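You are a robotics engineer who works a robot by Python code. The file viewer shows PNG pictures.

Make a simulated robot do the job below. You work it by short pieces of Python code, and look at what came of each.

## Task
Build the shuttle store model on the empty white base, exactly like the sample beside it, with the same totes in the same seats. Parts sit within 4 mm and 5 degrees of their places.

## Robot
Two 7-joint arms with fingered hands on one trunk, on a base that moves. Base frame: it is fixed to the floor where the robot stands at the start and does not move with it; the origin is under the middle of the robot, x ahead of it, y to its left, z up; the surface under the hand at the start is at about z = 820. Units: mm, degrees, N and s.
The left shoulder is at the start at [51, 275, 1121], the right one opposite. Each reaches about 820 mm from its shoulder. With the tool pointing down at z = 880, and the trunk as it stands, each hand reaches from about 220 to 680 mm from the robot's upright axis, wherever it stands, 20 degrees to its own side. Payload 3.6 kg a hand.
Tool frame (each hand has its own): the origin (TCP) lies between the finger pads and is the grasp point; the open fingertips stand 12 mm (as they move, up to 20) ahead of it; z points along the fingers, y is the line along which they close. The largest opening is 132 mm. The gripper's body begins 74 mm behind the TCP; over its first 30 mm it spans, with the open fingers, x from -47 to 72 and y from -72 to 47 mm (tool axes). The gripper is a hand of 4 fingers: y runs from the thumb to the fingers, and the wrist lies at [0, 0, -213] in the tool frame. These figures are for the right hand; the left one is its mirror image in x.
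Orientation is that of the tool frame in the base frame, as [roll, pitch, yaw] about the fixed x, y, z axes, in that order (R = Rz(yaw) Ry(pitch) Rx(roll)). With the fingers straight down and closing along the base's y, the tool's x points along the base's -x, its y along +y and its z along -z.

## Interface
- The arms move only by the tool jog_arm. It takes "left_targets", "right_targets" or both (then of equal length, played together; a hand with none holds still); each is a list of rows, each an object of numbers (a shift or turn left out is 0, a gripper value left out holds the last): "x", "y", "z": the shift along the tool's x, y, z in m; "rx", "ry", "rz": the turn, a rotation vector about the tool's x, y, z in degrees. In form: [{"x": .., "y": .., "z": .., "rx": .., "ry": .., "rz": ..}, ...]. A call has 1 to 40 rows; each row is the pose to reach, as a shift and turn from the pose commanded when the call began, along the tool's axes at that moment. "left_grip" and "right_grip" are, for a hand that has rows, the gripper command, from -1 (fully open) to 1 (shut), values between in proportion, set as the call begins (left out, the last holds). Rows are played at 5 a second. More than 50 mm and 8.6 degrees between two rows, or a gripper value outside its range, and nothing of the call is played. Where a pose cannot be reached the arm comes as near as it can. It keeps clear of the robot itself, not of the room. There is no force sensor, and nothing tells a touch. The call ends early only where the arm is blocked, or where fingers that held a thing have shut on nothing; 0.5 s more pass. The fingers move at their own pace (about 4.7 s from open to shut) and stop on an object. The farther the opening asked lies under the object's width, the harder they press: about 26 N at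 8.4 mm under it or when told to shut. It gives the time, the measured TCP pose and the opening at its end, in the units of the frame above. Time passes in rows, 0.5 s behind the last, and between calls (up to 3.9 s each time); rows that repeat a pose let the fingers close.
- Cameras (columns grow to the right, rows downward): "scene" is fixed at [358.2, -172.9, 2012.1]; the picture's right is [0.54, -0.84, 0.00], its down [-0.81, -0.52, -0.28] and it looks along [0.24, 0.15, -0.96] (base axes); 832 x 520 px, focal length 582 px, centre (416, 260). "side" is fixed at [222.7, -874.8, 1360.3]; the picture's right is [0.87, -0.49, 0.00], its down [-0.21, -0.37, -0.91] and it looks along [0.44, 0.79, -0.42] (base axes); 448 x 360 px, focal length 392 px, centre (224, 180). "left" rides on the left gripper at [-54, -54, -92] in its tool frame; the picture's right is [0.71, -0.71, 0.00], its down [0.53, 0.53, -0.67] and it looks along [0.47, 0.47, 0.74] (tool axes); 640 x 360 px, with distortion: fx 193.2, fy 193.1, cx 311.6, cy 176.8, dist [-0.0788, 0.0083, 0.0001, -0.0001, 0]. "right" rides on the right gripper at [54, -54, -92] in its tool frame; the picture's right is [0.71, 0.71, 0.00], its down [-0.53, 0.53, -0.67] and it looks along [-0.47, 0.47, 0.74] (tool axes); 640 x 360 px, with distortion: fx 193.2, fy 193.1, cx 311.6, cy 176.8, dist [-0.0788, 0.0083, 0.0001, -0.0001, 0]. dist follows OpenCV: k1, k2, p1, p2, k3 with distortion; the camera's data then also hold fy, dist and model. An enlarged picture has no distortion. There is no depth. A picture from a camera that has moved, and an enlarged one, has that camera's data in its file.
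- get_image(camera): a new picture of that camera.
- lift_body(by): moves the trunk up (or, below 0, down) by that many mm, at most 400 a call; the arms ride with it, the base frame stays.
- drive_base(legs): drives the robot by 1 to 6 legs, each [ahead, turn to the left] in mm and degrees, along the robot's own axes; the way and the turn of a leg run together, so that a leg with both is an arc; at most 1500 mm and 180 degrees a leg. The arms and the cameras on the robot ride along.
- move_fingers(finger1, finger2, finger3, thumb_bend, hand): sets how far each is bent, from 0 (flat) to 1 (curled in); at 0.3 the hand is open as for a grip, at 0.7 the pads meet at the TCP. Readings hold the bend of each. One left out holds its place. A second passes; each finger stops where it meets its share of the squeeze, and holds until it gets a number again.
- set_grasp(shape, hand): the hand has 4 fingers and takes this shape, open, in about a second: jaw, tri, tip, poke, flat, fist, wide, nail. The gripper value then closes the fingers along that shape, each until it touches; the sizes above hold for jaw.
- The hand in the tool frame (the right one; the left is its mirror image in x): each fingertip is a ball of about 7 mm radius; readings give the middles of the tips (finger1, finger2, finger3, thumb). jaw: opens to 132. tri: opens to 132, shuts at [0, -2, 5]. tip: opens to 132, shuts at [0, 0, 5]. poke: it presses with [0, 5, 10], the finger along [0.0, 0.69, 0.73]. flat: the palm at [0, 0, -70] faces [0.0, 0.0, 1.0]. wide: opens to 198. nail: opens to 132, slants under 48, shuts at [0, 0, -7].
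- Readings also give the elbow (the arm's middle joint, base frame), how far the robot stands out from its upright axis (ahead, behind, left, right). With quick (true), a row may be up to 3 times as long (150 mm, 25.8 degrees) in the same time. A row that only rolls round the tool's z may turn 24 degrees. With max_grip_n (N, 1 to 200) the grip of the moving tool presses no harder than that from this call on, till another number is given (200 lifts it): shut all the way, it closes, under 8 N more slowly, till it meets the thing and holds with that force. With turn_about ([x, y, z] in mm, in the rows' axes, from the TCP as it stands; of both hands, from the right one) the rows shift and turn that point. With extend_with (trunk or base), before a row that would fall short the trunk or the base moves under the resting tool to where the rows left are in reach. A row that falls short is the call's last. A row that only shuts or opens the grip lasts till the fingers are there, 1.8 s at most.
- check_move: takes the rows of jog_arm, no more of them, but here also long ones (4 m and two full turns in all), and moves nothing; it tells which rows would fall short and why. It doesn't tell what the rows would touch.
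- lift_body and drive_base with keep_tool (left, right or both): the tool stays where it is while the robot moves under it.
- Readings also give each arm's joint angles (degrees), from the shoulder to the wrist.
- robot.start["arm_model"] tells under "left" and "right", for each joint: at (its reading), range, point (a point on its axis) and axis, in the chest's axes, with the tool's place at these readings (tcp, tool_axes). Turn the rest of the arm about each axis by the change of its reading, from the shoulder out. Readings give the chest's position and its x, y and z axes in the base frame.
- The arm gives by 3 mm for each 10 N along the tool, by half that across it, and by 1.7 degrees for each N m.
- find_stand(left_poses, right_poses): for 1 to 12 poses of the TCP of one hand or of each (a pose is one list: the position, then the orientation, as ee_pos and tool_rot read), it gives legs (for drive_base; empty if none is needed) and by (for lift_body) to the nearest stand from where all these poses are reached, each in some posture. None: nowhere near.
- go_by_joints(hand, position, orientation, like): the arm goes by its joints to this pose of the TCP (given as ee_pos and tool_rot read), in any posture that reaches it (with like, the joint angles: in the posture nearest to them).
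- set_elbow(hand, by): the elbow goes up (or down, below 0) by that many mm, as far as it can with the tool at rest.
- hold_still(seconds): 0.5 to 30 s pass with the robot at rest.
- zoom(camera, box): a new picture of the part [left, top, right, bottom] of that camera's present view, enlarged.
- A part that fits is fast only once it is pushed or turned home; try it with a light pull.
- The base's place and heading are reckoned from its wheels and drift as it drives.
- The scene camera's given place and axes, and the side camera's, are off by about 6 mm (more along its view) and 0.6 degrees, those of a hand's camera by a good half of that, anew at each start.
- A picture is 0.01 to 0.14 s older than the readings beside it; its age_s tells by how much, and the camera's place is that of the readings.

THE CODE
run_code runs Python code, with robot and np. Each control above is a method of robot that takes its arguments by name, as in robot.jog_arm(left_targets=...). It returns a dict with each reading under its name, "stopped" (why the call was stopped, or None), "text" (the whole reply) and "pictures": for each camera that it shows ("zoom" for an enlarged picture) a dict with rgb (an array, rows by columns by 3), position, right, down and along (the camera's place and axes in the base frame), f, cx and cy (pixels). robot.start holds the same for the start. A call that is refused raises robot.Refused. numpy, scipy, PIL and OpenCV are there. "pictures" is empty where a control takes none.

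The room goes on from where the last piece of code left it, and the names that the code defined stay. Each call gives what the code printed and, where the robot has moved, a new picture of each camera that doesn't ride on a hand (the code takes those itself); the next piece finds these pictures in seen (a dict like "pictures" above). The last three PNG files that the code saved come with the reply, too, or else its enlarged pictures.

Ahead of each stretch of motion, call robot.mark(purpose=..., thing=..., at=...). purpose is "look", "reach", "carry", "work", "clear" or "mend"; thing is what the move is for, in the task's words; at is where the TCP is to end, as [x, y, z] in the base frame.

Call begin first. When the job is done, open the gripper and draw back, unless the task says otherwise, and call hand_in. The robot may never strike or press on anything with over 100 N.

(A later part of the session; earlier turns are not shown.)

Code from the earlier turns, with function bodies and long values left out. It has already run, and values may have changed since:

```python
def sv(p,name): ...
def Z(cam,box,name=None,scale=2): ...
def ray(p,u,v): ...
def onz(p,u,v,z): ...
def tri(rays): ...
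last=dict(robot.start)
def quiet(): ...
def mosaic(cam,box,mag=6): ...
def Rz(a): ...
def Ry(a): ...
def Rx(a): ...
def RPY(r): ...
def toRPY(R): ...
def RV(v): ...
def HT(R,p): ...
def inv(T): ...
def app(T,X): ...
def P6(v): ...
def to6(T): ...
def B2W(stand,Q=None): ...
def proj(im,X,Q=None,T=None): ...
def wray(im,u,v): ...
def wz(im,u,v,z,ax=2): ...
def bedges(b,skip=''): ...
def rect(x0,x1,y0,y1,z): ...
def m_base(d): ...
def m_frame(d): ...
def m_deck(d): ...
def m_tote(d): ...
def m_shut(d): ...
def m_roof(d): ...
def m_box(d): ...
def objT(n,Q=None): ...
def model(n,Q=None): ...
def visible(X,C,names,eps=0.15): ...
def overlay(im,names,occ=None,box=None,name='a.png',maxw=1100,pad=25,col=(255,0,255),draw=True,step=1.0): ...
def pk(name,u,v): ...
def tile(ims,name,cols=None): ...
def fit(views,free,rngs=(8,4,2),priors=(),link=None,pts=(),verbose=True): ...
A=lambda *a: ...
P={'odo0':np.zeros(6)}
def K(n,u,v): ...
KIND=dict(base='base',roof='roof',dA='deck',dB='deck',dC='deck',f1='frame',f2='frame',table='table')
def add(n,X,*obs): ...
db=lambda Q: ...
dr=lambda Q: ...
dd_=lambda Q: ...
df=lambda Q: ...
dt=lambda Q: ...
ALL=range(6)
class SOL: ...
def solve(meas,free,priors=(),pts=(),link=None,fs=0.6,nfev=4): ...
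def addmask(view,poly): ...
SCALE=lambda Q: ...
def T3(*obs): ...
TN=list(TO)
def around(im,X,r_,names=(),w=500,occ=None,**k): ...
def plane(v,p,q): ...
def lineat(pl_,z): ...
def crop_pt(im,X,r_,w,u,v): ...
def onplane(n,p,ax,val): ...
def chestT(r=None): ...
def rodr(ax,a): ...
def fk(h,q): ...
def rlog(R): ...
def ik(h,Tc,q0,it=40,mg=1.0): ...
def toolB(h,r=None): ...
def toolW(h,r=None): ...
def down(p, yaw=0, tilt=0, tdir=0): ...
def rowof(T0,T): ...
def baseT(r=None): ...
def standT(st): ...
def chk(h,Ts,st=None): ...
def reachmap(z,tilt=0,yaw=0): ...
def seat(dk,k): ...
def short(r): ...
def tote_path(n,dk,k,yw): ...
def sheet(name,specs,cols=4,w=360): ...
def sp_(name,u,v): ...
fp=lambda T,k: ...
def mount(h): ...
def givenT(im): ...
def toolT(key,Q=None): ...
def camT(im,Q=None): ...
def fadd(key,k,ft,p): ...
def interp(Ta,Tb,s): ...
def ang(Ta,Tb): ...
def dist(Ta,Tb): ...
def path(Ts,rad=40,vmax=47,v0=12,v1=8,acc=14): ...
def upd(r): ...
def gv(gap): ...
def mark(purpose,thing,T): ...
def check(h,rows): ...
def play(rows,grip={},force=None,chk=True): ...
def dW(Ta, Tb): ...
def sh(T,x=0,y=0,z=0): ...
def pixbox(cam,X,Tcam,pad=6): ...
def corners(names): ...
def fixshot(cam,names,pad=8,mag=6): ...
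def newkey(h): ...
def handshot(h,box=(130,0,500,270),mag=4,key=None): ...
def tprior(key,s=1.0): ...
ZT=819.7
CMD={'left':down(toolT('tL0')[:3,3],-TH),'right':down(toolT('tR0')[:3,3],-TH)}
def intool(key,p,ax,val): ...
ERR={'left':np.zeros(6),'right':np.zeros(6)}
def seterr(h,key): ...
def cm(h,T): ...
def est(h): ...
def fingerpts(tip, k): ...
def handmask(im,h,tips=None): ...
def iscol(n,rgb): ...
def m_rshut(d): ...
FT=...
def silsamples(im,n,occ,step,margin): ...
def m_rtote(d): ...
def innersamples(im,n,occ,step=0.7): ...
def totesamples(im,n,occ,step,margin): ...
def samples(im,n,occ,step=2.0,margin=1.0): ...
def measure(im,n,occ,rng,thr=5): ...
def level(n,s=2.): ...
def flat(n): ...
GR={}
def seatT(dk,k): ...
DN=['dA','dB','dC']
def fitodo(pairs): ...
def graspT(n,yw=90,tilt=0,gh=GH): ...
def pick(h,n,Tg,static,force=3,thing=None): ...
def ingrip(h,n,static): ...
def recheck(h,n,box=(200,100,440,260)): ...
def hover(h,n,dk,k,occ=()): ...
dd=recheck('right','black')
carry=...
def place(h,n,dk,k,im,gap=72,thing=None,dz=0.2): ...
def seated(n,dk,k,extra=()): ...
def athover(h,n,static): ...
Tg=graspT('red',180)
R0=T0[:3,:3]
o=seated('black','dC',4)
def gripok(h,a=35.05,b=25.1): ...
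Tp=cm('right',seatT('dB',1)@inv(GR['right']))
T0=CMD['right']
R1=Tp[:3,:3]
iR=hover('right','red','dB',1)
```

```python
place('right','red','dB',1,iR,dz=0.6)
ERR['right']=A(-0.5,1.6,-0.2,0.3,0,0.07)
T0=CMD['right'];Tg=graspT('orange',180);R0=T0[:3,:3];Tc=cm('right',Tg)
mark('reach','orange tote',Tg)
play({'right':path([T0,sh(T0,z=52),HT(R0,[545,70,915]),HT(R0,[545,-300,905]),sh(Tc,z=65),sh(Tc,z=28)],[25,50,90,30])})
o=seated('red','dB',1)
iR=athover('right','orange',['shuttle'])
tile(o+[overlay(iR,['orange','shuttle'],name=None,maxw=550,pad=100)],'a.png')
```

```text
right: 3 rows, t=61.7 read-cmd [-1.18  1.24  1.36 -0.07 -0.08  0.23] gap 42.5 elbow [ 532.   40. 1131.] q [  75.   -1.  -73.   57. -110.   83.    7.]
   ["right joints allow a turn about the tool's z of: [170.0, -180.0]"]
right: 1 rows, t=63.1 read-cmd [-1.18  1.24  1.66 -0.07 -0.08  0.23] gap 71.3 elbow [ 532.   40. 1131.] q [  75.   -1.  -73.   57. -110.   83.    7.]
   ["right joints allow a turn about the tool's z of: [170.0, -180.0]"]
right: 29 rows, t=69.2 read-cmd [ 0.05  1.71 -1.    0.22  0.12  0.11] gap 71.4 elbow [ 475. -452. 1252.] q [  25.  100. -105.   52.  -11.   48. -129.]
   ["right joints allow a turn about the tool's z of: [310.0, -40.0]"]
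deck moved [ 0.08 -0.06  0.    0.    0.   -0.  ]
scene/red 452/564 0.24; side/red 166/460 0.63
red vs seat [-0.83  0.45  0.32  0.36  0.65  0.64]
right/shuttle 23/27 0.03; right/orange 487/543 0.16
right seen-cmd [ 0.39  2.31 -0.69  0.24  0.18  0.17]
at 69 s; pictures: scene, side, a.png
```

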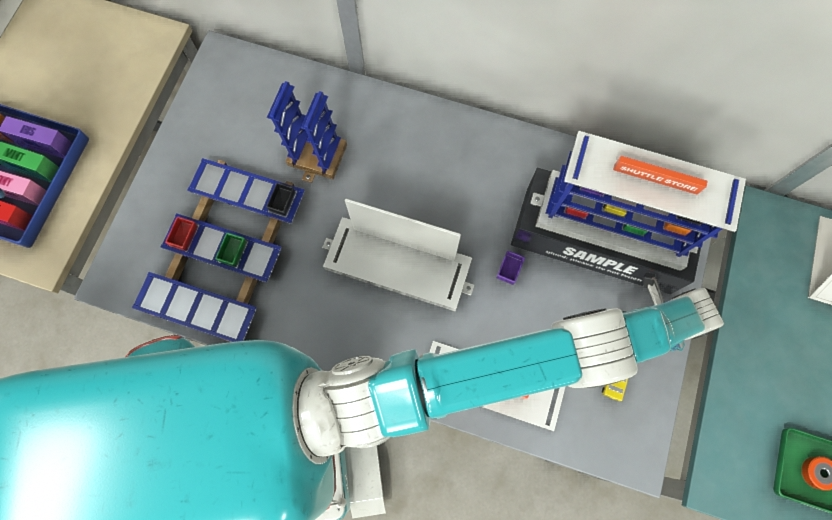

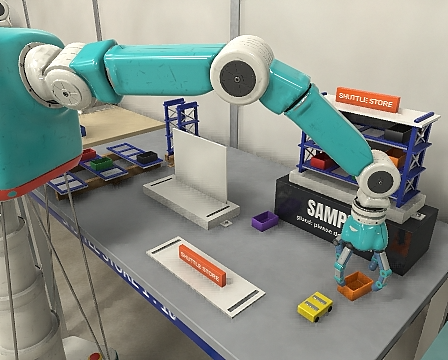

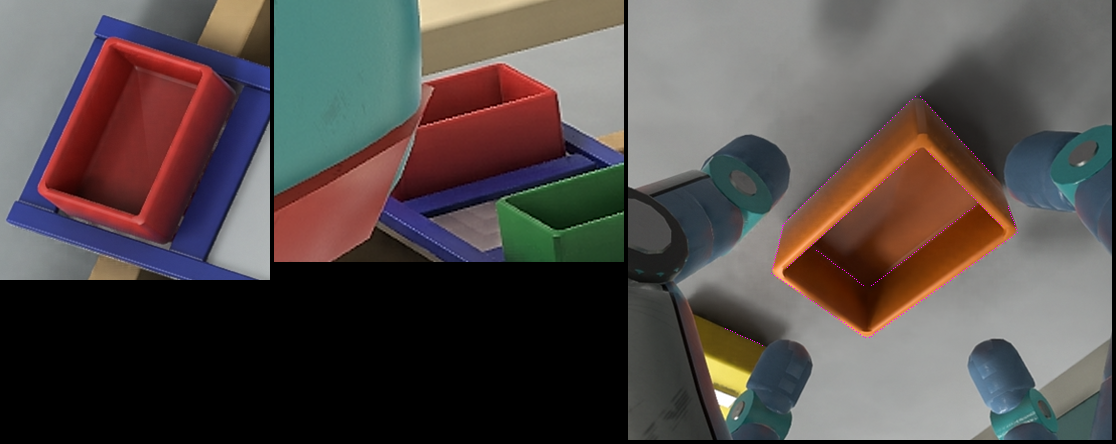

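```python
P['red'][2]=seatT('dB',1)[2,3];P['red'][3:5]=0
def route(T0,Tp,via=[[545,-300,900],[535,-20,910]]):
    R1=Tp[:3,:3];return [T0,sh(T0,z=60)]+[HT(R1,v) for v in via]+[sh(Tp,z=50),sh(Tp,z=10)]
Tp=seatT('dA',4)@inv(inv(Tg)@objT('orange'))
t_=check('right',[Tg]+path(route(Tg,Tp),[35,90,80,30],v0=8)+[Tp]);print(t_);assert 'every' in t_
iR=pick('right','orange',Tg,['shuttle','table'])
assert gripok('right')
ERR['right']=A(0.,1.9,0,0.2,0.1,0.1)
Tp=cm('right',seatT('dA',4)@inv(GR['right']))
mark('carry','orange tote',Tp)
play({'right':path(route(CMD['right'],Tp),[35,90,80,30],v0=8)})
iR=hover('right','orange','dA',4)
```

```text
every row is in reach
right: 4 rows, t=70.4 read-cmd [-0.73  1.48  0.91  0.17  0.3   0.21] gap 71.4 elbow [ 480. -449. 1225.] q [  22.   95. -104.   48.   -8.   48. -131.]
   ["right joints allow a turn about the tool's z of: [310.0, -40.0]"]
right: 1 rows, t=72.0 read-cmd [-0.58  1.24  1.41  0.14  0.2   0.31] gap 43.9 elbow [ 480. -450. 1227.] q [  22.   95. -104.   48.   -8.   48. -131.]
   ["right joints allow a turn about the tool's z of: [310.0, -40.0]"]
[[34.7, -0.6, 4.8], [-0.4, 26.9, 5.7], [-35.8, 0.3, 3.9], [-0.1, -23.3, 4.8]] [0.53, 0.58, 0.52, 0.59]
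right/table 24/29 0.18
right seen-cmd [-0.56  1.99  0.23  0.27  0.32  0.33]
right/orange 255/398 0.62
in tool [  -0.33    2.24   18.12 -180.      0.14    0.05] tips say -0.5499999999999972 1.799999999999999
a.png origin 854 344 scale 1.101
right: 29 rows, t=78.3 read-cmd [-0.74  1.63 -0.65  0.1  -0.04 -0.23] gap 43.5 elbow [ 574.  -65. 1078.] q [  61.   17.  -78.  117. -119.   96.   45.]
   ["right joints allow a turn about the tool's z of: [140.0, -230.0]"]
right/dA 235/411 0.37; right/dB 81/170 0.71
right seen-cmd [-0.4   1.48 -0.53  0.14 -0.13 -0.3 ]
by grip vs seat [-0.34 -0.44  9.47 -0.06 -0.22 -0.4 ] [[34.7, -0.6, 4.8], [-0.4, 26.9, 5.7], [-34.5, 0.1, 4.5], [-0.1, -23.3, 4.8]]
right/orange 243/386 0.28
seen vs seat [-0.66 -0.95  9.6  -0.29 -0.03 -0.83]
a.png origin 0 0 scale 0.540
at 78 s; pictures: scene, side, a.png
```

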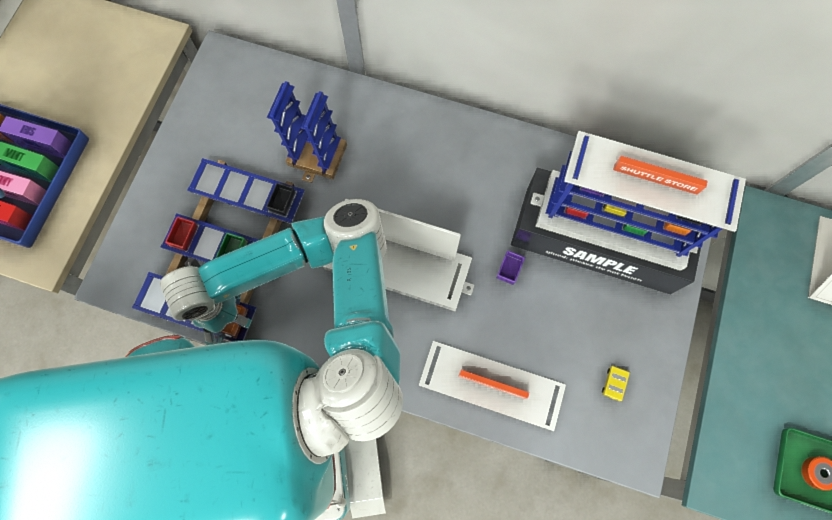

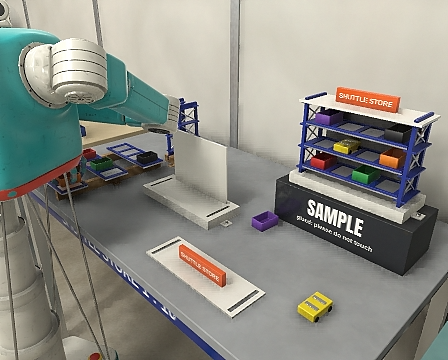

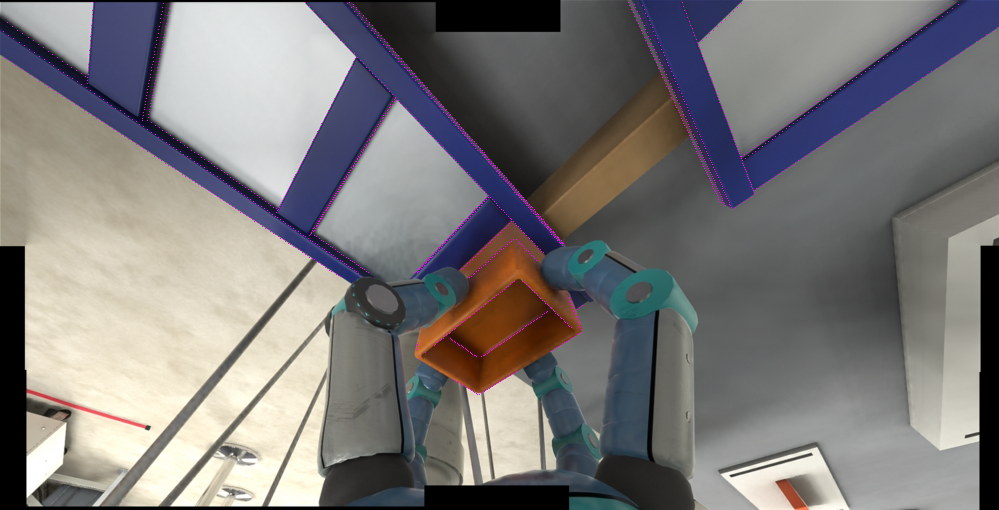

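```python
place('right','orange','dA',4,iR,dz=0.4)
ERR['right']=A(-0.3,2,-0.2,0.25,0.2,0.15)
T0=CMD['right'];Tg=graspT('shuttle',180,gh=16);R0=T0[:3,:3];Tc=cm('right',Tg)
mark('reach','shuttle',Tg)
play({'right':path([T0,sh(T0,z=52),HT(R0,[535,-20,915]),HT(R0,[545,-300,905]),sh(Tc,z=65),sh(Tc,z=24)],[25,80,90,30])})
o=seated('orange','dA',4)
iR=athover('right','shuttle',['roof'])
tile(o+[overlay(iR,['shuttle'],name=None,maxw=550,pad=100)],'a.png')
```

```text
right: 3 rows, t=79.4 read-cmd [-0.17  1.65  0.32 -0.07  0.13 -0.04] gap 43.5 elbow [ 572.  -66. 1077.] q [  61.   16.  -79.  116. -119.   95.   44.]
   ["right joints allow a turn about the tool's z of: [140.0, -230.0]"]
right: 1 rows, t=80.9 read-cmd [-0.1   1.53  0.52 -0.07  0.13 -0.04] gap 71.7 elbow [ 573.  -65. 1078.] q [  61.   16.  -79.  116. -119.   95.   44.]
   ["right joints allow a turn about the tool's z of: [140.0, -230.0]"]
right: 26 rows, t=86.5 read-cmd [ 0.19  2.12 -0.1   0.25  0.3   0.24] gap 71.5 elbow [ 442. -456. 1303.] q [  48.  111. -138.   79.   -0.   31. -154.]
   ["right joints allow a turn about the tool's z of: [320.0, -20.0]"]
deck moved [ 0.04 -0.1   0.    0.    0.    0.03]
scene/orange 335/572 0.34; side/orange 417/460 0.18
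orange vs seat [0.79 1.88 0.02 0.07 0.14 0.12]
right/roof 260/305 0.18; right/shuttle 254/284 0.09
right seen-cmd [ 0.77  1.2  -0.5   0.27  0.28  0.23]
at 87 s; pictures: scene, side, a.png
```

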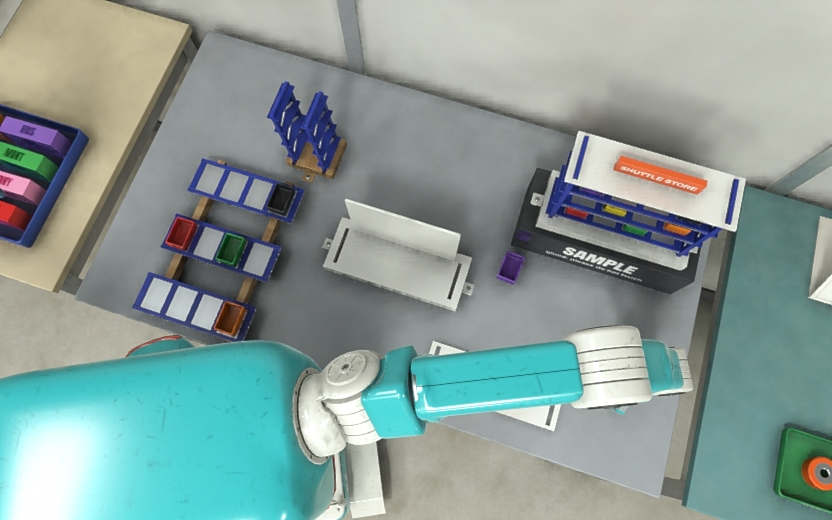

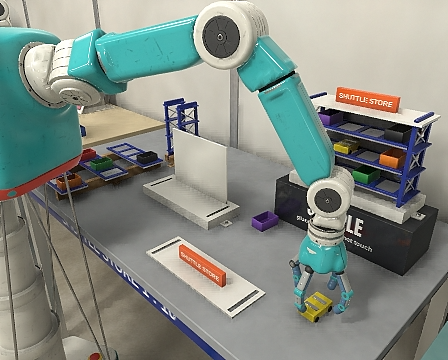

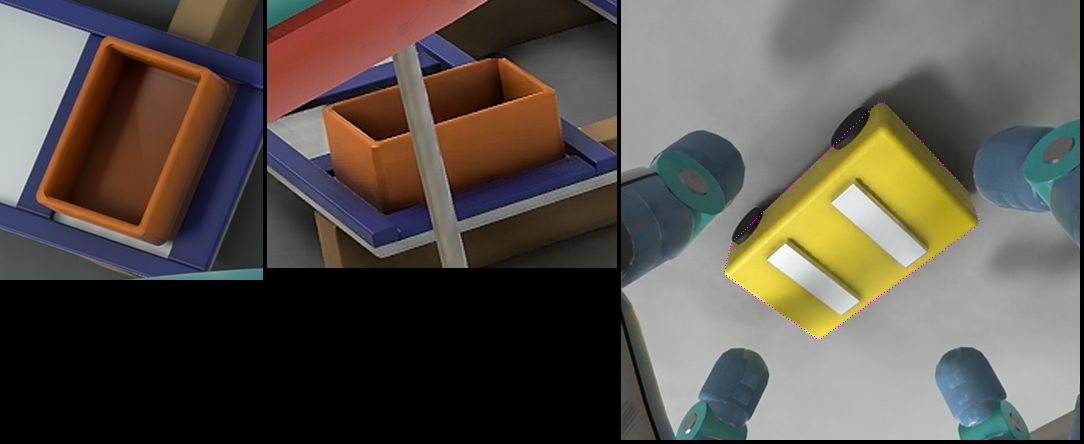

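```python
P['orange'][2]=seatT('dA',4)[2,3];P['orange'][3:5]=0
Tg=graspT('shuttle',180,gh=15.2)
Tp=seatT('dA',2)@inv(inv(Tg)@objT('shuttle'))
via=[[545,-300,900],[535,0,915]]
t_=check('right',[Tg]+path(route(Tg,Tp,via),[35,90,80,30],v0=8)+[Tp]);print(t_);assert 'every' in t_
iR=pick('right','shuttle',Tg,['roof','table'],thing='shuttle')
```

```text
every row is in reach
right: 3 rows, t=87.6 read-cmd [-1.63  1.3  -0.1   0.26 -0.02 -0.28] gap 71.5 elbow [ 455. -457. 1288.] q [  33.  107. -127.   78.   10.   29. -160.]
   ["right joints allow a turn about the tool's z of: [330.0, -10.0]"]
right: 1 rows, t=89.4 read-cmd [-1.46  1.16 -0.1   0.35 -0.13 -0.18] gap 42.4 elbow [ 455. -457. 1288.] q [  33.  107. -127.   78.   10.   29. -160.]
   ["right joints allow a turn about the tool's z of: [330.0, -10.0]"]
[[33.8, 0.1, 4.5], [-0.4, 25.0, 6.0], [-35.4, 0.7, 4.3], [-0.2, -23.9, 5.5]] [0.53, 0.59, 0.53, 0.59]
right/roof 189/202 0.13; right/table 13/24 0.50
right seen-cmd [ 0.41  1.85 -0.26  0.31 -0.14 -0.24]
right/shuttle 103/149 0.25
in tool [ -0.11   1.49  15.43 179.94  -0.42  -0.16] tips say -0.8000000000000007 0.5500000000000007
a.png origin 856 358 scale 1.176
at 89 s; pictures: scene, side, a.png
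```

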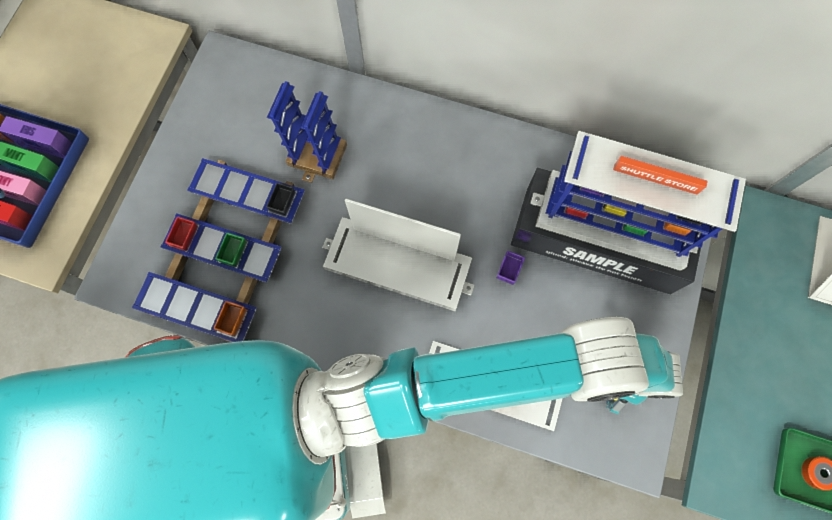

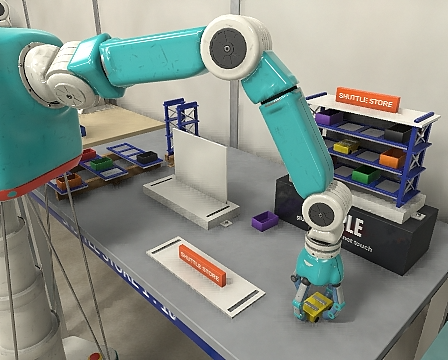

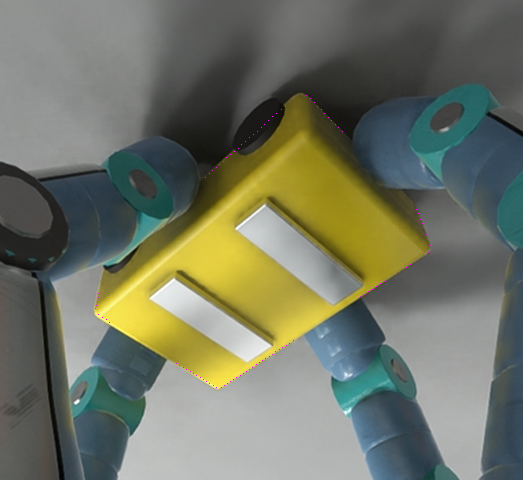

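```python
GR['right'][:2,3]=[-0.3,1.2]
ERR['right']=A(-0.3,1.6,0,0.2,0.05,0)
Tp=cm('right',seatT('dA',2)@inv(GR['right']));T0=CMD['right']
mark('carry','shuttle',Tp)
play({'right':[sh(T0,z=4),sh(T0,z=10),sh(T0,z=16)]})
dd=recheck('right','shuttle');assert np.abs(dd[:3]).max()<1.6 and np.abs(dd[3:]).max()<3
play({'right':path([CMD['right']]+route(T0,Tp,via)[1:],[35,90,80,30],v0=8)})
iR=hover('right','shuttle','dA',2)
```

```text
right: 3 rows, t=90.3 read-cmd [-2.53  1.01 -0.1   0.25 -0.12 -0.18] gap 42.6 elbow [ 445. -453. 1297.] q [  35.  110. -127.   79.    5.   30. -157.]
   ["right joints allow a turn about the tool's z of: [330.0, -10.0]"]
right/shuttle 131/150 0.14
change in hand [ 0.34  0.16  0.53 -0.04 -0.1   0.25] [[33.8, 0.1, 4.5], [0.3, 25.1, 4.7], [-35.4, 0.7, 4.3], [-0.2, -23.9, 5.5]]
right: 30 rows, t=96.6 read-cmd [-0.18  1.12  0.34  0.04  0.17 -0.15] gap 42.7 elbow [ 532.   16. 1100.] q [  68.    1.  -76.   89. -116.   92.   35.]
   ["right joints allow a turn about the tool's z of: [130.0, -210.0]"]
right/dA 204/328 0.47; right/dB 274/402 0.43
right seen-cmd [ 0.31  0.84 -0.17  0.05  0.24 -0.1 ]
by grip vs seat [ 0.55 -0.8   9.83 -0.15  0.19 -0.1 ] [[33.8, 0.1, 4.5], [0.3, 25.1, 4.7], [-35.4, 0.7, 4.3], [-0.2, -23.9, 5.5]]
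right/shuttle 97/149 0.20
seen vs seat [ 0.79 -1.12  9.93 -0.31  0.64 -0.45]
a.png origin 0 0 scale 0.540
at 97 s; pictures: scene, side, a.png
```

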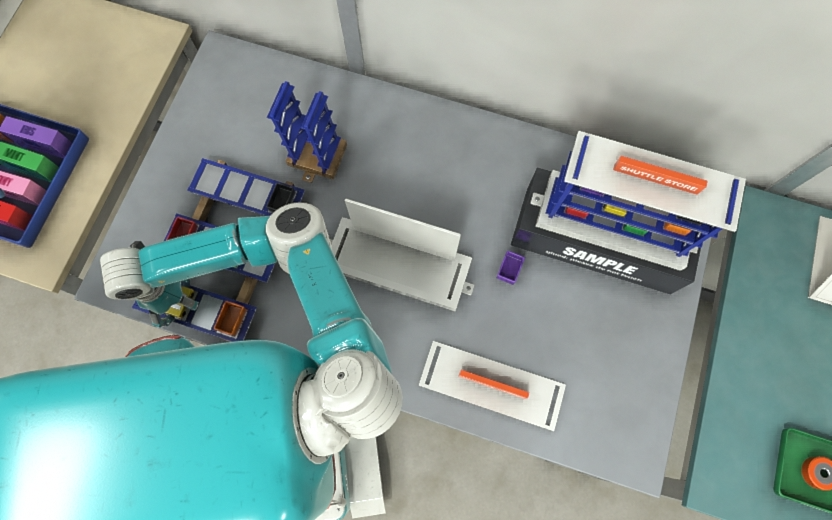

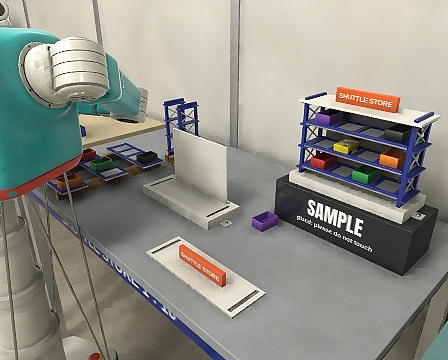

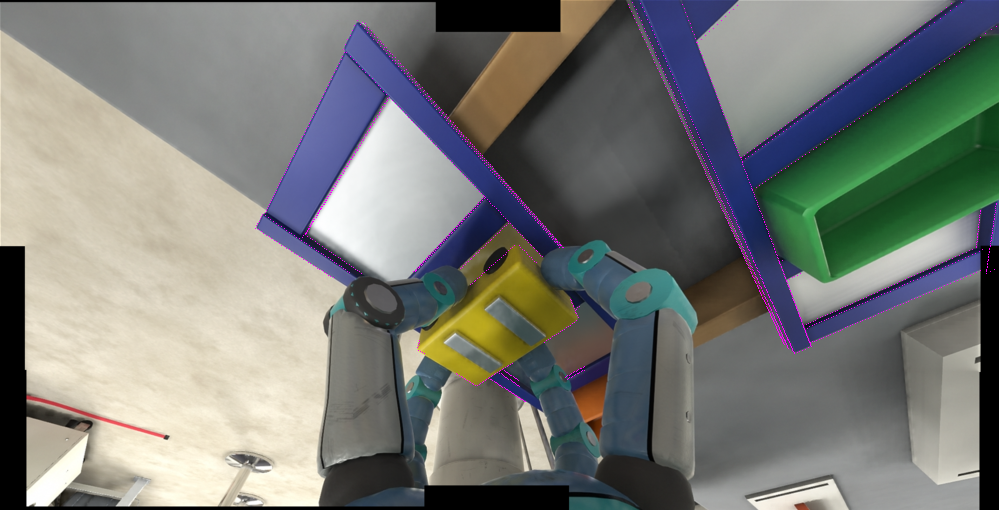

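```python
place('right','shuttle','dA',2,iR,dz=0.9,thing='shuttle')
T0=CMD['right'];R0=T0[:3,:3]
for tl in(6,10,14):
    Tg=graspT('purple',180,tl);Tp=seatT('dC',1)@inv(inv(Tg)@objT('purple'))
    rch=[T0,sh(T0,z=52),HT(R0,[535,0,920]),HT(R0,[545,-270,905]),sh(Tg,x=-25,z=35)]
    cry=[Tg,sh(Tg,x=-15,z=55),HT(R0,[545,-280,900]),HT(R0,[545,60,915]),sh(Tp,z=50),sh(Tp,z=10)]
    print(tl,short(chk('right',rch[1:]+cry+[Tp])))
print(P['ped'],P['d_ped'])
```

```text
right: 3 rows, t=97.5 read-cmd [-1.18  0.05  2.46 -0.09  0.18  0.08] gap 42.7 elbow [ 528.   17. 1097.] q [  68.    0.  -77.   88. -117.   91.   35.]
   ["right joints allow a turn about the tool's z of: [130.0, -210.0]"]
right: 1 rows, t=99.0 read-cmd [-1.02  1.14  1.36 -0.09  0.18  0.08] gap 72.4 elbow [ 528.   19. 1092.] q [  68.    0.  -77.   88. -117.   91.   35.]
   ["right joints allow a turn about the tool's z of: [130.0, -210.0]"]
6 row 10, 11 (row 10: the arm would meet the robot's body; short by 6.0 mm and 0.0 degrees; the last pose is in reach with
10 ok
14 ok
[ 799.27 -509.8   927.75    0.      0.     -0.01] [ 69.6  174.58 107.95]
at 99 s; pictures: scene, side
```

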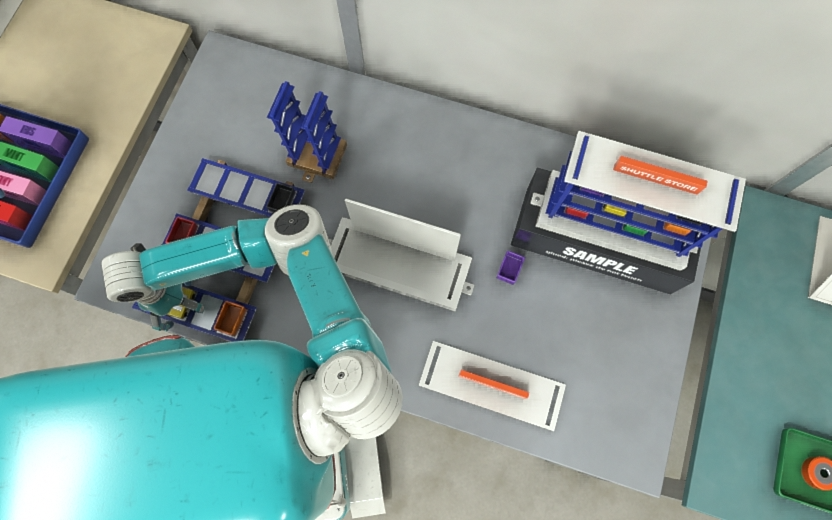

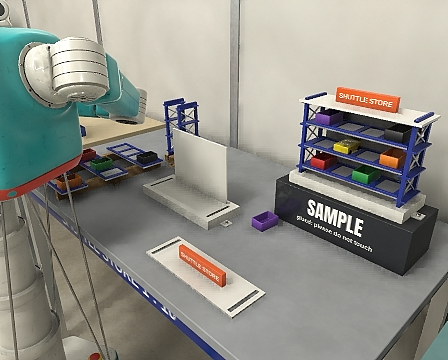

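```python
src9=r'''
def handspheres(h,tips):
    S_=[];s=1 if h=='right' else -1
    for k,tip in enumerate(tips):
        F=fingerpts(tip,k);R=[11,10,9,7]
        for a in range(3):
            for t in np.linspace(0,1,5): S_.append(np.r_[F[a]*(1-t)+F[a+1]*t,R[a]*(1-t)+R[a+1]*t])
        u=F[0].copy();u[2]=0;u/=np.linalg.norm(u)
        for z in(-85,-100,-114):S_.append(np.r_[u[:2]*29,z,15])
    for z,r in((-105,36),(-130,38),(-165,40),(-213,56)):S_.append([0,0,z,r])
    S_.append([58*s,-58,-98,18])
    for t in np.linspace(0,1,4):S_.append([(25+30*t)*s,-25-30*t,-140+30*t,14])
    return np.array(S_)
def tipsof(rx,ry=None):
    ry=rx if ry is None else ry;return [[rx,0,5],[0,ry,5],[-rx,0,5],[0,-ry,5]]
def boxdist(X,n):
    x=app(inv(objT(n)),X);B=model(n)[0];d=np.maximum(B[None,:,0::2]-x[:,None],x[:,None]-B[None,:,1::2])
    return (np.linalg.norm(np.maximum(d,0),axis=2)+np.minimum(d.max(2),0)).min(1)
def clearance(h,rows,names,tips=None,held=None,G=None):
    S_=handspheres(h,last[h+'_fingertips'] if tips is None else tips)
    D=[interp(a,b,t) for a,b in zip(rows,rows[1:]) for t in(0,.25,.5,.75)]+[rows[-1]]
    X=np.vstack([app(T,S_[:,:3]) for T in D]);R=np.tile(S_[:,3],len(D))
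    out={n:round(float((boxdist(X,n)-R).min()),1) for n in names if n!=held};print('hand clear',{k:v for k,v in out.items() if v<40})
    if held:
        E=model(held)[1];Pp=np.vstack([a+(b-a)*np.linspace(0,1,max(2,int(np.linalg.norm(b-a)/8)))[:,None] for a,b in E]);X=np.vstack([app(T@G,Pp) for T in D])
        o2={n:round(float(boxdist(X,n).min()),1) for n in names if n!=held};print('load clear',{k:v for k,v in o2.items() if v<40});return out,o2
    return out
'''
open('kit.py','a').write(src9);exec(src9)
KIND['holder']='holder';P['holder']=A(801,139,839,0,0,0);P['d_holder']=A(46,57,20)
ENV=['table','base','ped','sbase','sroof','sf1','sf2','sd1','sd2','sd3','holder','f1','f2','roof']+DN+TN
ERR['right']=A(-0.3,1.6,-0.1,0.25,0.05,0.1)
Tg=sh(graspT('purple',180,12),x=-1);Tc=cm('right',Tg)
rows=path([T0,sh(T0,z=52),HT(R0,[535,0,920]),HT(R0,[545,-350,905]),sh(Tc,x=-18,z=32)],[25,80,60])
c_=clearance('right',rows[3:],ENV);assert min(c_[k] for k in('base','ped','sbase','sf1','sroof'))>8
mark('reach','purple tote',Tg)
play({'right':rows})
r=upd(robot.move_fingers(finger1=0.74,finger3=0.74,finger2=0.54,thumb_bend=0.54,hand='right'));print(r['right_fingertips'],r['right_bend'])
o=seated('shuttle','dA',2)
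iR=athover('right','purple',['base','roof','ped'])
tile(o+[overlay(iR,['purple'],name=None,maxw=650,pad=260)],'a.png')
```

```text
hand clear {'table': 27.2, 'base': 32.6, 'ped': 13.1, 'sbase': 31.4, 'green': 36.3, 'purple': 20.9, 'orange': 30.1, 'shuttle': 37.1}
right: 24 rows, t=104.5 read-cmd [-1.4   1.02 -0.8   0.06  0.17 -0.08] gap 72.2 elbow [ 458. -447. 1302.] q [  -6.  108.  -41.  114. -107.   33.  -28.]
   ["right joints allow a turn about the tool's z of: [200.0, -140.0]"]
[[40.3, -0.5, 6.9], [-0.6, 35.4, 6.2], [-41.0, 0.6, 7.1], [0.4, -32.8, 5.2]] [0.49, 0.53, 0.49, 0.54]
deck moved [ 0.01  0.02  0.    0.    0.   -0.01]
scene/shuttle 217/294 0.17
shuttle vs seat [0.14 0.05 2.12 0.34 0.77 0.83]
right/base 279/320 0.23; right/roof 240/272 0.18; right/ped 124/278 0.70; right/purple 328/456 0.47
right seen-cmd [ 0.03  1.56 -0.97  0.16  0.28  0.06]
at 106 s; pictures: scene, side, a.png
```

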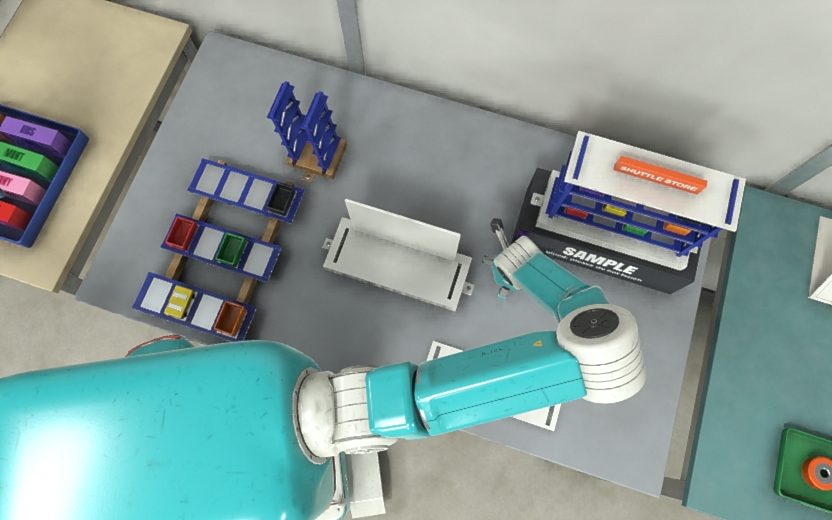

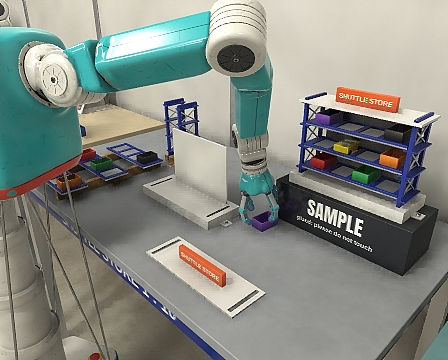

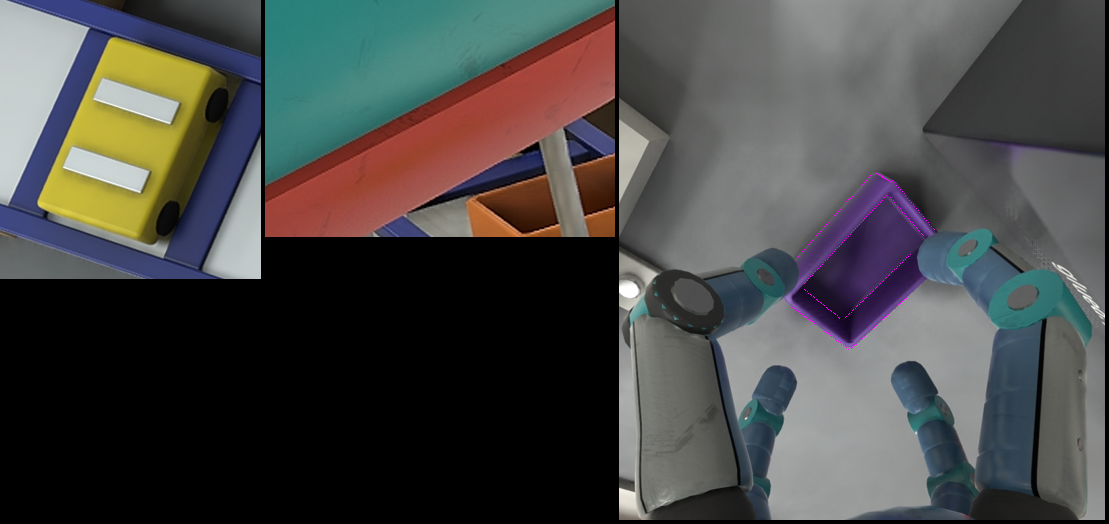

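```python
print(last['text'])
iL=handshot('left',(370,0,580,150),6);a_=fixshot('scene',['dA'])
P['shuttle']=to6(seatT('dA',2))
fit([(iL,['dA','dB'],TN)],{iL['key']:ALL},(10,5,2),[tprior(iL['key'])])
fit([(iL,['shuttle'],['dA']),(a_,['shuttle'],['dA'])],{'shuttle':ALL},(6,3,2));print(dW(objT('shuttle'),seatT('dA',2)))
overlay(iL,['dA'],name='a.png',maxw=900,draw=False)
```

```text
clock: 105.7
left_ee_pos: [278.6, 643.7, 1107.2]
left_tool_rot: [-179.7, 0.0, -125.5]
left_finger_gap: 72.1
left_shape: jaw
left_bend: [0.48, 0.48, 0.48, 0.48]
left_fingertips: [[-43.1, 0.3, 4.9], [0.2, 42.0, 4.1], [43.0, 0.3, 5.5], [-0.2, -41.7, 4.4]]
left_joint angles: [77.4, 73.6, -60.6, 101.7, -81.0, 97.1, -29.6]
left_elbow: [-10.2, 643.6, 1280.2]
right_ee_pos: [722.1, -183.7, 868.4]
right_tool_rot: [179.8, -11.9, 8.9]
right_finger_gap: 37.3
right_shape: fingers
right_bend: [0.49, 0.53, 0.49, 0.54]
right_fingertips: [[40.3, -0.5, 6.9], [-0.6, 35.4, 6.2], [-41.0, 0.6, 7.1], [0.4, -32.8, 5.2]]
right_joint angles: [-6.2, 108.5, -41.2, 114.5, -107.2, 32.6, -28.3]
right_elbow: [552.6, -326.6, 1302.1]
trunk travel left (down, up): [-498.0, 178.0]
robot x, y, heading: [142.7, 91.8, 40.1]
stands out: [546.0, 259.0, 588.0, 650.0]
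chest position: [149.0, 96.3, 1221.9]
chest axes: [[0.7655, 0.6434, -0.0109], [-0.6434, 0.7655, 0.0], [0.0084, 0.007, 0.9999]]
left/dA 589/770 0.34; left/dB 171/299 0.46
left/shuttle 173/294 0.10; scene/shuttle 217/294 0.21
[0.36 0.98 0.26 0.59 0.12 0.56]
a.png origin 317 391 scale 0.824
at 106 s; pictures: a.png
```

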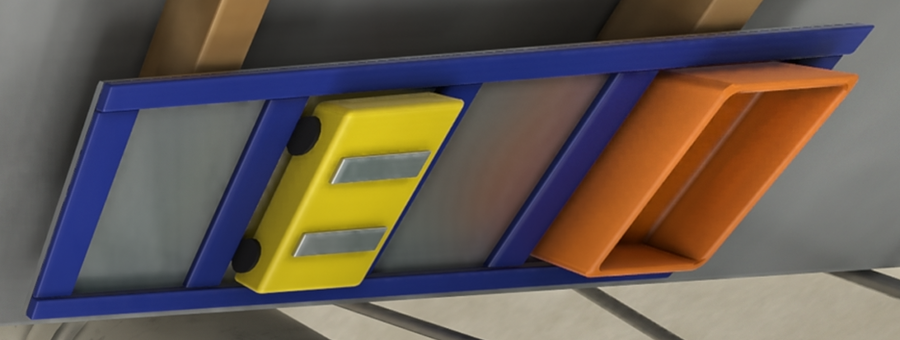

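```python
P['shuttle'][2]=seatT('dA',2)[2,3];P['shuttle'][3:5]=0
Tc=cm('right',Tg)
mark('reach','purple tote',Tg)
play({'right':[sh(Tc,x=-15,z=28)]},force=40)
print(last['right_fingertips'],last['right_bend'])
r=upd(robot.move_fingers(finger1=0.74,finger3=0.74,hand='right'));print(r['right_fingertips'],r['right_bend'])
iR=handshot('right',(130,40,500,290),3)
overlay(iR,['purple'],name='a.png',maxw=800,box=[0,0,9999,9999])
```

```text
right: 1 rows, t=106.4 read-cmd [-0.67  1.38  1.23  0.03 -0.11 -0.19] gap 25.1 elbow [ 463. -450. 1296.] q [  -6.  108.  -41.  114. -108.   33.  -28.]
   ["right joints allow a turn about the tool's z of: [200.0, -140.0]"]
[[22.8, -0.4, 7.7], [0.2, 33.1, 5.6], [-24.3, 0.2, 6.6], [0.4, -32.8, 5.2]] [0.6, 0.54, 0.59, 0.54]
[[4.0, -0.2, 2.9], [0.2, 33.1, 5.6], [-5.7, 0.5, 2.8], [0.4, -32.8, 5.2]] [0.72, 0.54, 0.71, 0.54]
a.png origin 0 0 scale 0.684
at 107 s; pictures: scene, side, a.png
```

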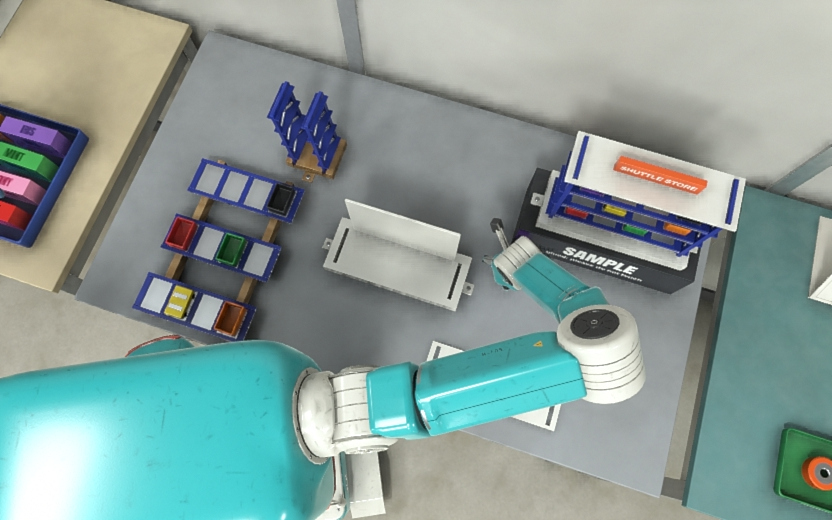

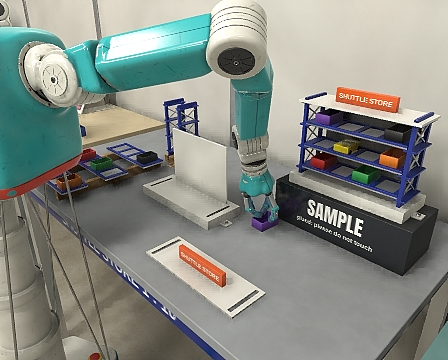

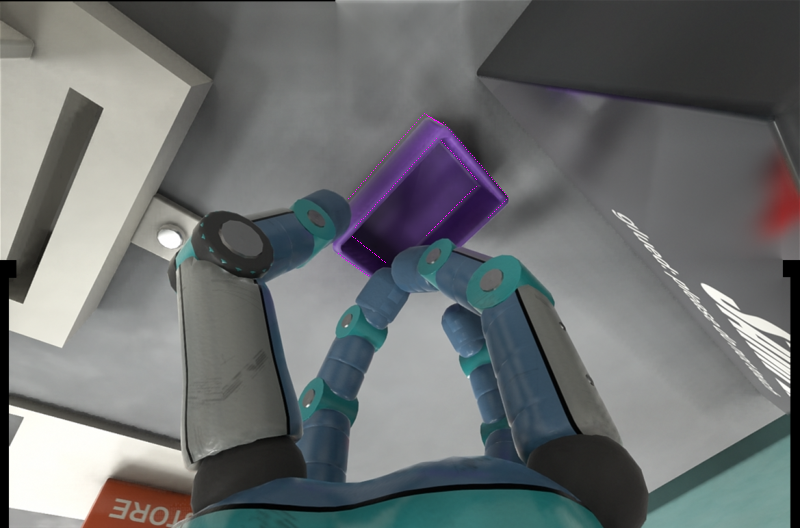

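```python
fit([(iR,['base','roof','purple'],[])],{iR['key']:ALL},(12,6,3,2),[tprior(iR['key'])]);seterr('right',iR['key'])
k_=iR['key'];j2,j3=intool(k_,pk('a.png',491,277),1,-7.2),intool(k_,pk('a.png',434,254),1,-7.0);print(j2,j3)
FT[0]=np.vstack([[4.5,j2[0],j2[2],j3[0],j3[2]],FT[0]])
Tc=cm('right',Tg)
rows=path([CMD['right'],sh(Tc,x=-2,z=14),Tc],8)
c_=clearance('right',rows,ENV);assert min(c_[k] for k in('base','ped','sbase','sf1','sroof'))>8
play({'right':rows},force=4)
r=upd(robot.move_fingers(finger2=0.615,thumb_bend=0.615,hand='right'));print(r['clock'],r['right_fingertips'],r['right_bend'])
iR=ingrip('right','purple',['base','roof'])
```

```text
right/base 228/245 0.18; right/roof 81/112 0.31; right/purple 233/366 0.58
right seen-cmd [-0.57  2.02 -0.33  0.1   0.08  0.03]
[ 34.52  -7.2  -31.24] [19.94 -7.   -8.05]
hand clear {'table': 3.8, 'base': 32.1, 'ped': 16.2, 'purple': -18.0}
right: 4 rows, t=108.6 read-cmd [-1.53  1.15  2.27 -0.03 -0.21 -0.23] gap 18.9 elbow [ 463. -456. 1257.] q [  -4.  100.  -41.  108. -109.   37.  -32.]
   ["right joints allow a turn about the tool's z of: [270.0, -140.0]"]
109.6 [[4.6, 0.7, 1.7], [-0.4, 31.0, 6.1], [-5.6, -0.2, 4.1], [0.1, -26.8, 6.4]] [0.72, 0.55, 0.71, 0.59]
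[[4.6, 0.7, 1.7], [-0.4, 31.0, 6.1], [-5.6, -0.2, 4.1], [0.1, -26.8, 6.4]] [0.72, 0.55, 0.71, 0.59]
right/base 273/296 0.17; right/roof 139/142 0.14
right seen-cmd [-0.57  1.49  1.84  0.01 -0.16 -0.11]
right/purple 130/234 0.05
in tool [  -5.94   -0.57   18.53 -179.94  -12.25    0.03] tips say -0.5 2.0999999999999996
a.png origin 856 341 scale 1.064
at 110 s; pictures: scene, side, a.png
```

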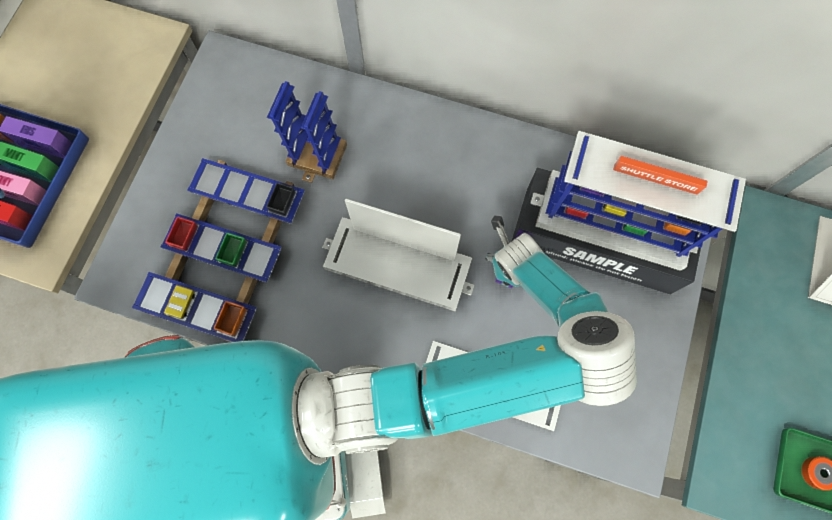

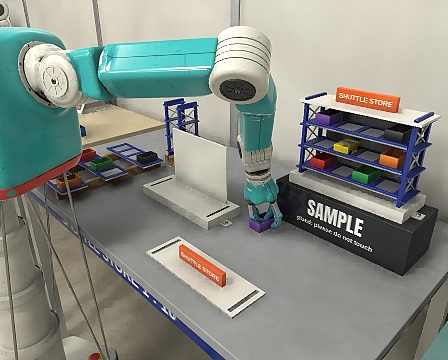

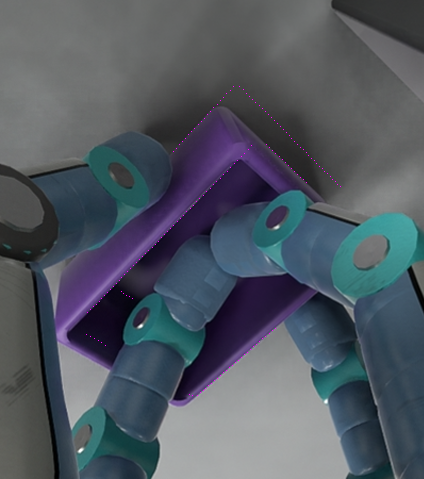

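```python
def fixmask(im,h,key):
    im['key']=key;handmask(im,h);return im
a_=fixmask(fixshot('scene',['purple'],15),'right',iR['key']);b_=fixmask(fixshot('side',['purple'],15),'right',iR['key'])
P['purple']=A(668,-347.3,ZT,0,0,-4.7)
fit([(iR,['purple'],[]),(b_,['purple'],[])],{'purple':ALL},(16,8,4,3));print(P['purple'],to6(toolT(iR['key'])))
tile([overlay(x,['purple'],name=None,maxw=520,pad=70) for x in(iR,b_)],'a.png')
```

```text
right/purple 134/207 0.12; side/purple 180/183 0.18
[ 668.67 -347.32  819.67   -0.1     0.05   -4.95] [ 675.83 -348.43  839.07  179.93  -12.25   -4.83]
at 110 s; pictures: a.png
```

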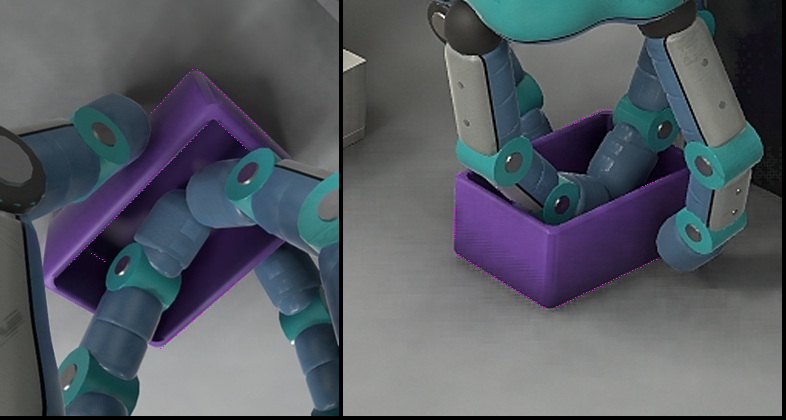

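```python
T1=sh(CMD['right'],z=2.8,y=0.8)
mark('mend','purple tote',T1)
play({'right':[T1]*4});print(last['right_fingertips'],last['right_bend'])
def two(h,n,static,cams=('side',)):
    im=handshot(h,(0,0,640,280),3)
    fit([(im,static,[n])],{im['key']:ALL},(8,4,2),[tprior(im['key'],0.7)]);seterr(h,im['key'])
    return [im]+[fixmask(fixshot(c_,[n],15),h,im['key']) for c_ in cams]
ims=two('right','purple',['base','roof']);iR=ims[0]
fit([(x,['purple'],[]) for x in ims],{'purple':ALL},(16,8,4,3));print(P['purple'],to6(toolT(iR['key'])))
tile([overlay(x,['purple'],name=None,maxw=520,pad=70) for x in ims],'a.png')
```

```text
right: 4 rows, t=110.9 read-cmd [-1.32  0.81  0.27  0.08 -0.12 -0.11] gap 7.3 elbow [ 463. -456. 1257.] q [  -4.  100.  -41.  108. -109.   37.  -32.]
   ["right joints allow a turn about the tool's z of: [270.0, -140.0]"]
[[4.5, 0.0, 2.1], [-0.3, 29.9, 6.1], [-5.6, -0.2, 4.1], [0.2, -21.6, 4.8]] [0.72, 0.56, 0.71, 0.6]
right/base 276/299 0.17; right/roof 146/152 0.09
right seen-cmd [-0.36  2.   -0.17  0.1  -0.02 -0.11]
right/purple 131/182 0.15; side/purple 200/206 0.19
[ 668.82 -350.97  819.82    0.33    0.12   -4.85] [ 676.03 -347.12  839.86 -179.99  -12.1    -4.84]
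at 111 s; pictures: scene, side, a.png
```

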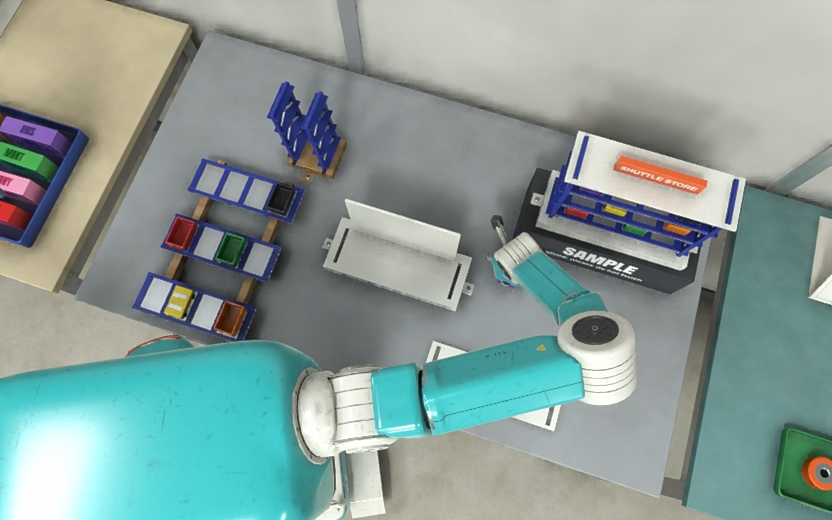

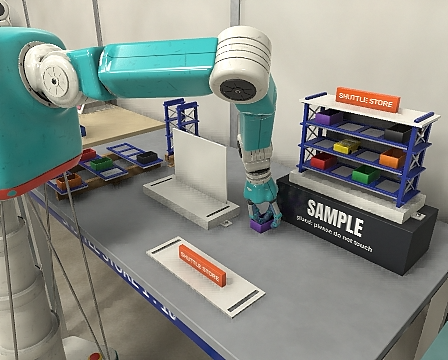

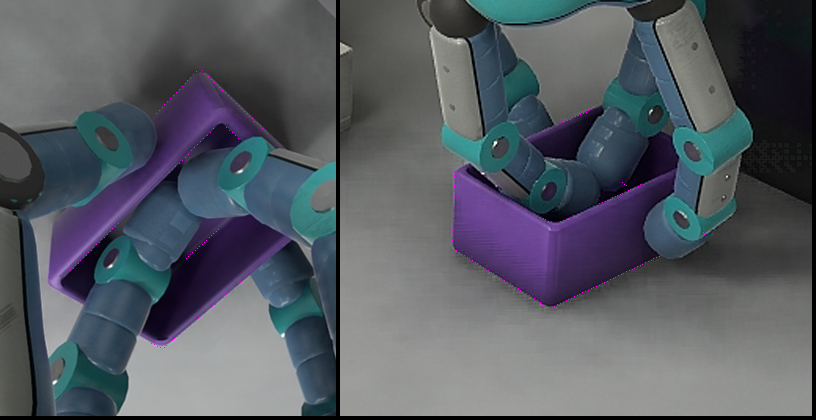

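```python
GR['right']=inv(toolT(iR['key']))@objT('purple');print(to6(GR['right']))
T0=CMD['right']
mark('carry','purple tote',seatT('dC',1)@inv(GR['right']))
play({'right':[T0,T0,T0,sh(T0,z=3),sh(T0,z=9,x=-1),sh(T0,z=16,x=-3)]},force=7);print(last['right_fingertips'],last['right_bend'])
ims=two('right','purple',['base','roof']);iR=ims[0];P['purple']=to6(toolT(iR['key'])@GR['right'])
fit([(x,['purple'],[]) for x in ims],{'purple':ALL},(16,8,4,3));print(P['purple'],to6(inv(toolT(iR['key']))@objT('purple')))
tile([overlay(x,['purple'],name=None,maxw=520,pad=70) for x in ims],'a.png')
```

```text
[ -10.91    4.46   18.15 -179.68  -12.22    0.01]
right: 6 rows, t=112.6 read-cmd [-1.35  0.62  0.47  0.08 -0.12 -0.11] gap 6.8 elbow [ 464. -453. 1274.] q [  -4.  104.  -40.  110. -107.   36.  -31.]
   ["right joints allow a turn about the tool's z of: [270.0, -140.0]"]
[[4.5, 0.0, 2.1], [-0.3, 29.9, 6.1], [-5.6, -0.2, 4.1], [0.5, -20.5, 5.8]] [0.72, 0.55, 0.71, 0.62]
right/base 283/316 0.20; right/roof 220/229 0.11
right seen-cmd [ 0.41  2.66 -0.72  0.15 -0.03 -0.09]
right/purple 113/175 0.20; side/purple 221/243 0.19
[ 667.13 -351.08  834.27    0.19   -1.49   -4.96] [ -10.53    5.19   19.25 -179.9   -10.62    0.13]
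at 113 s; pictures: scene, side, a.png
```

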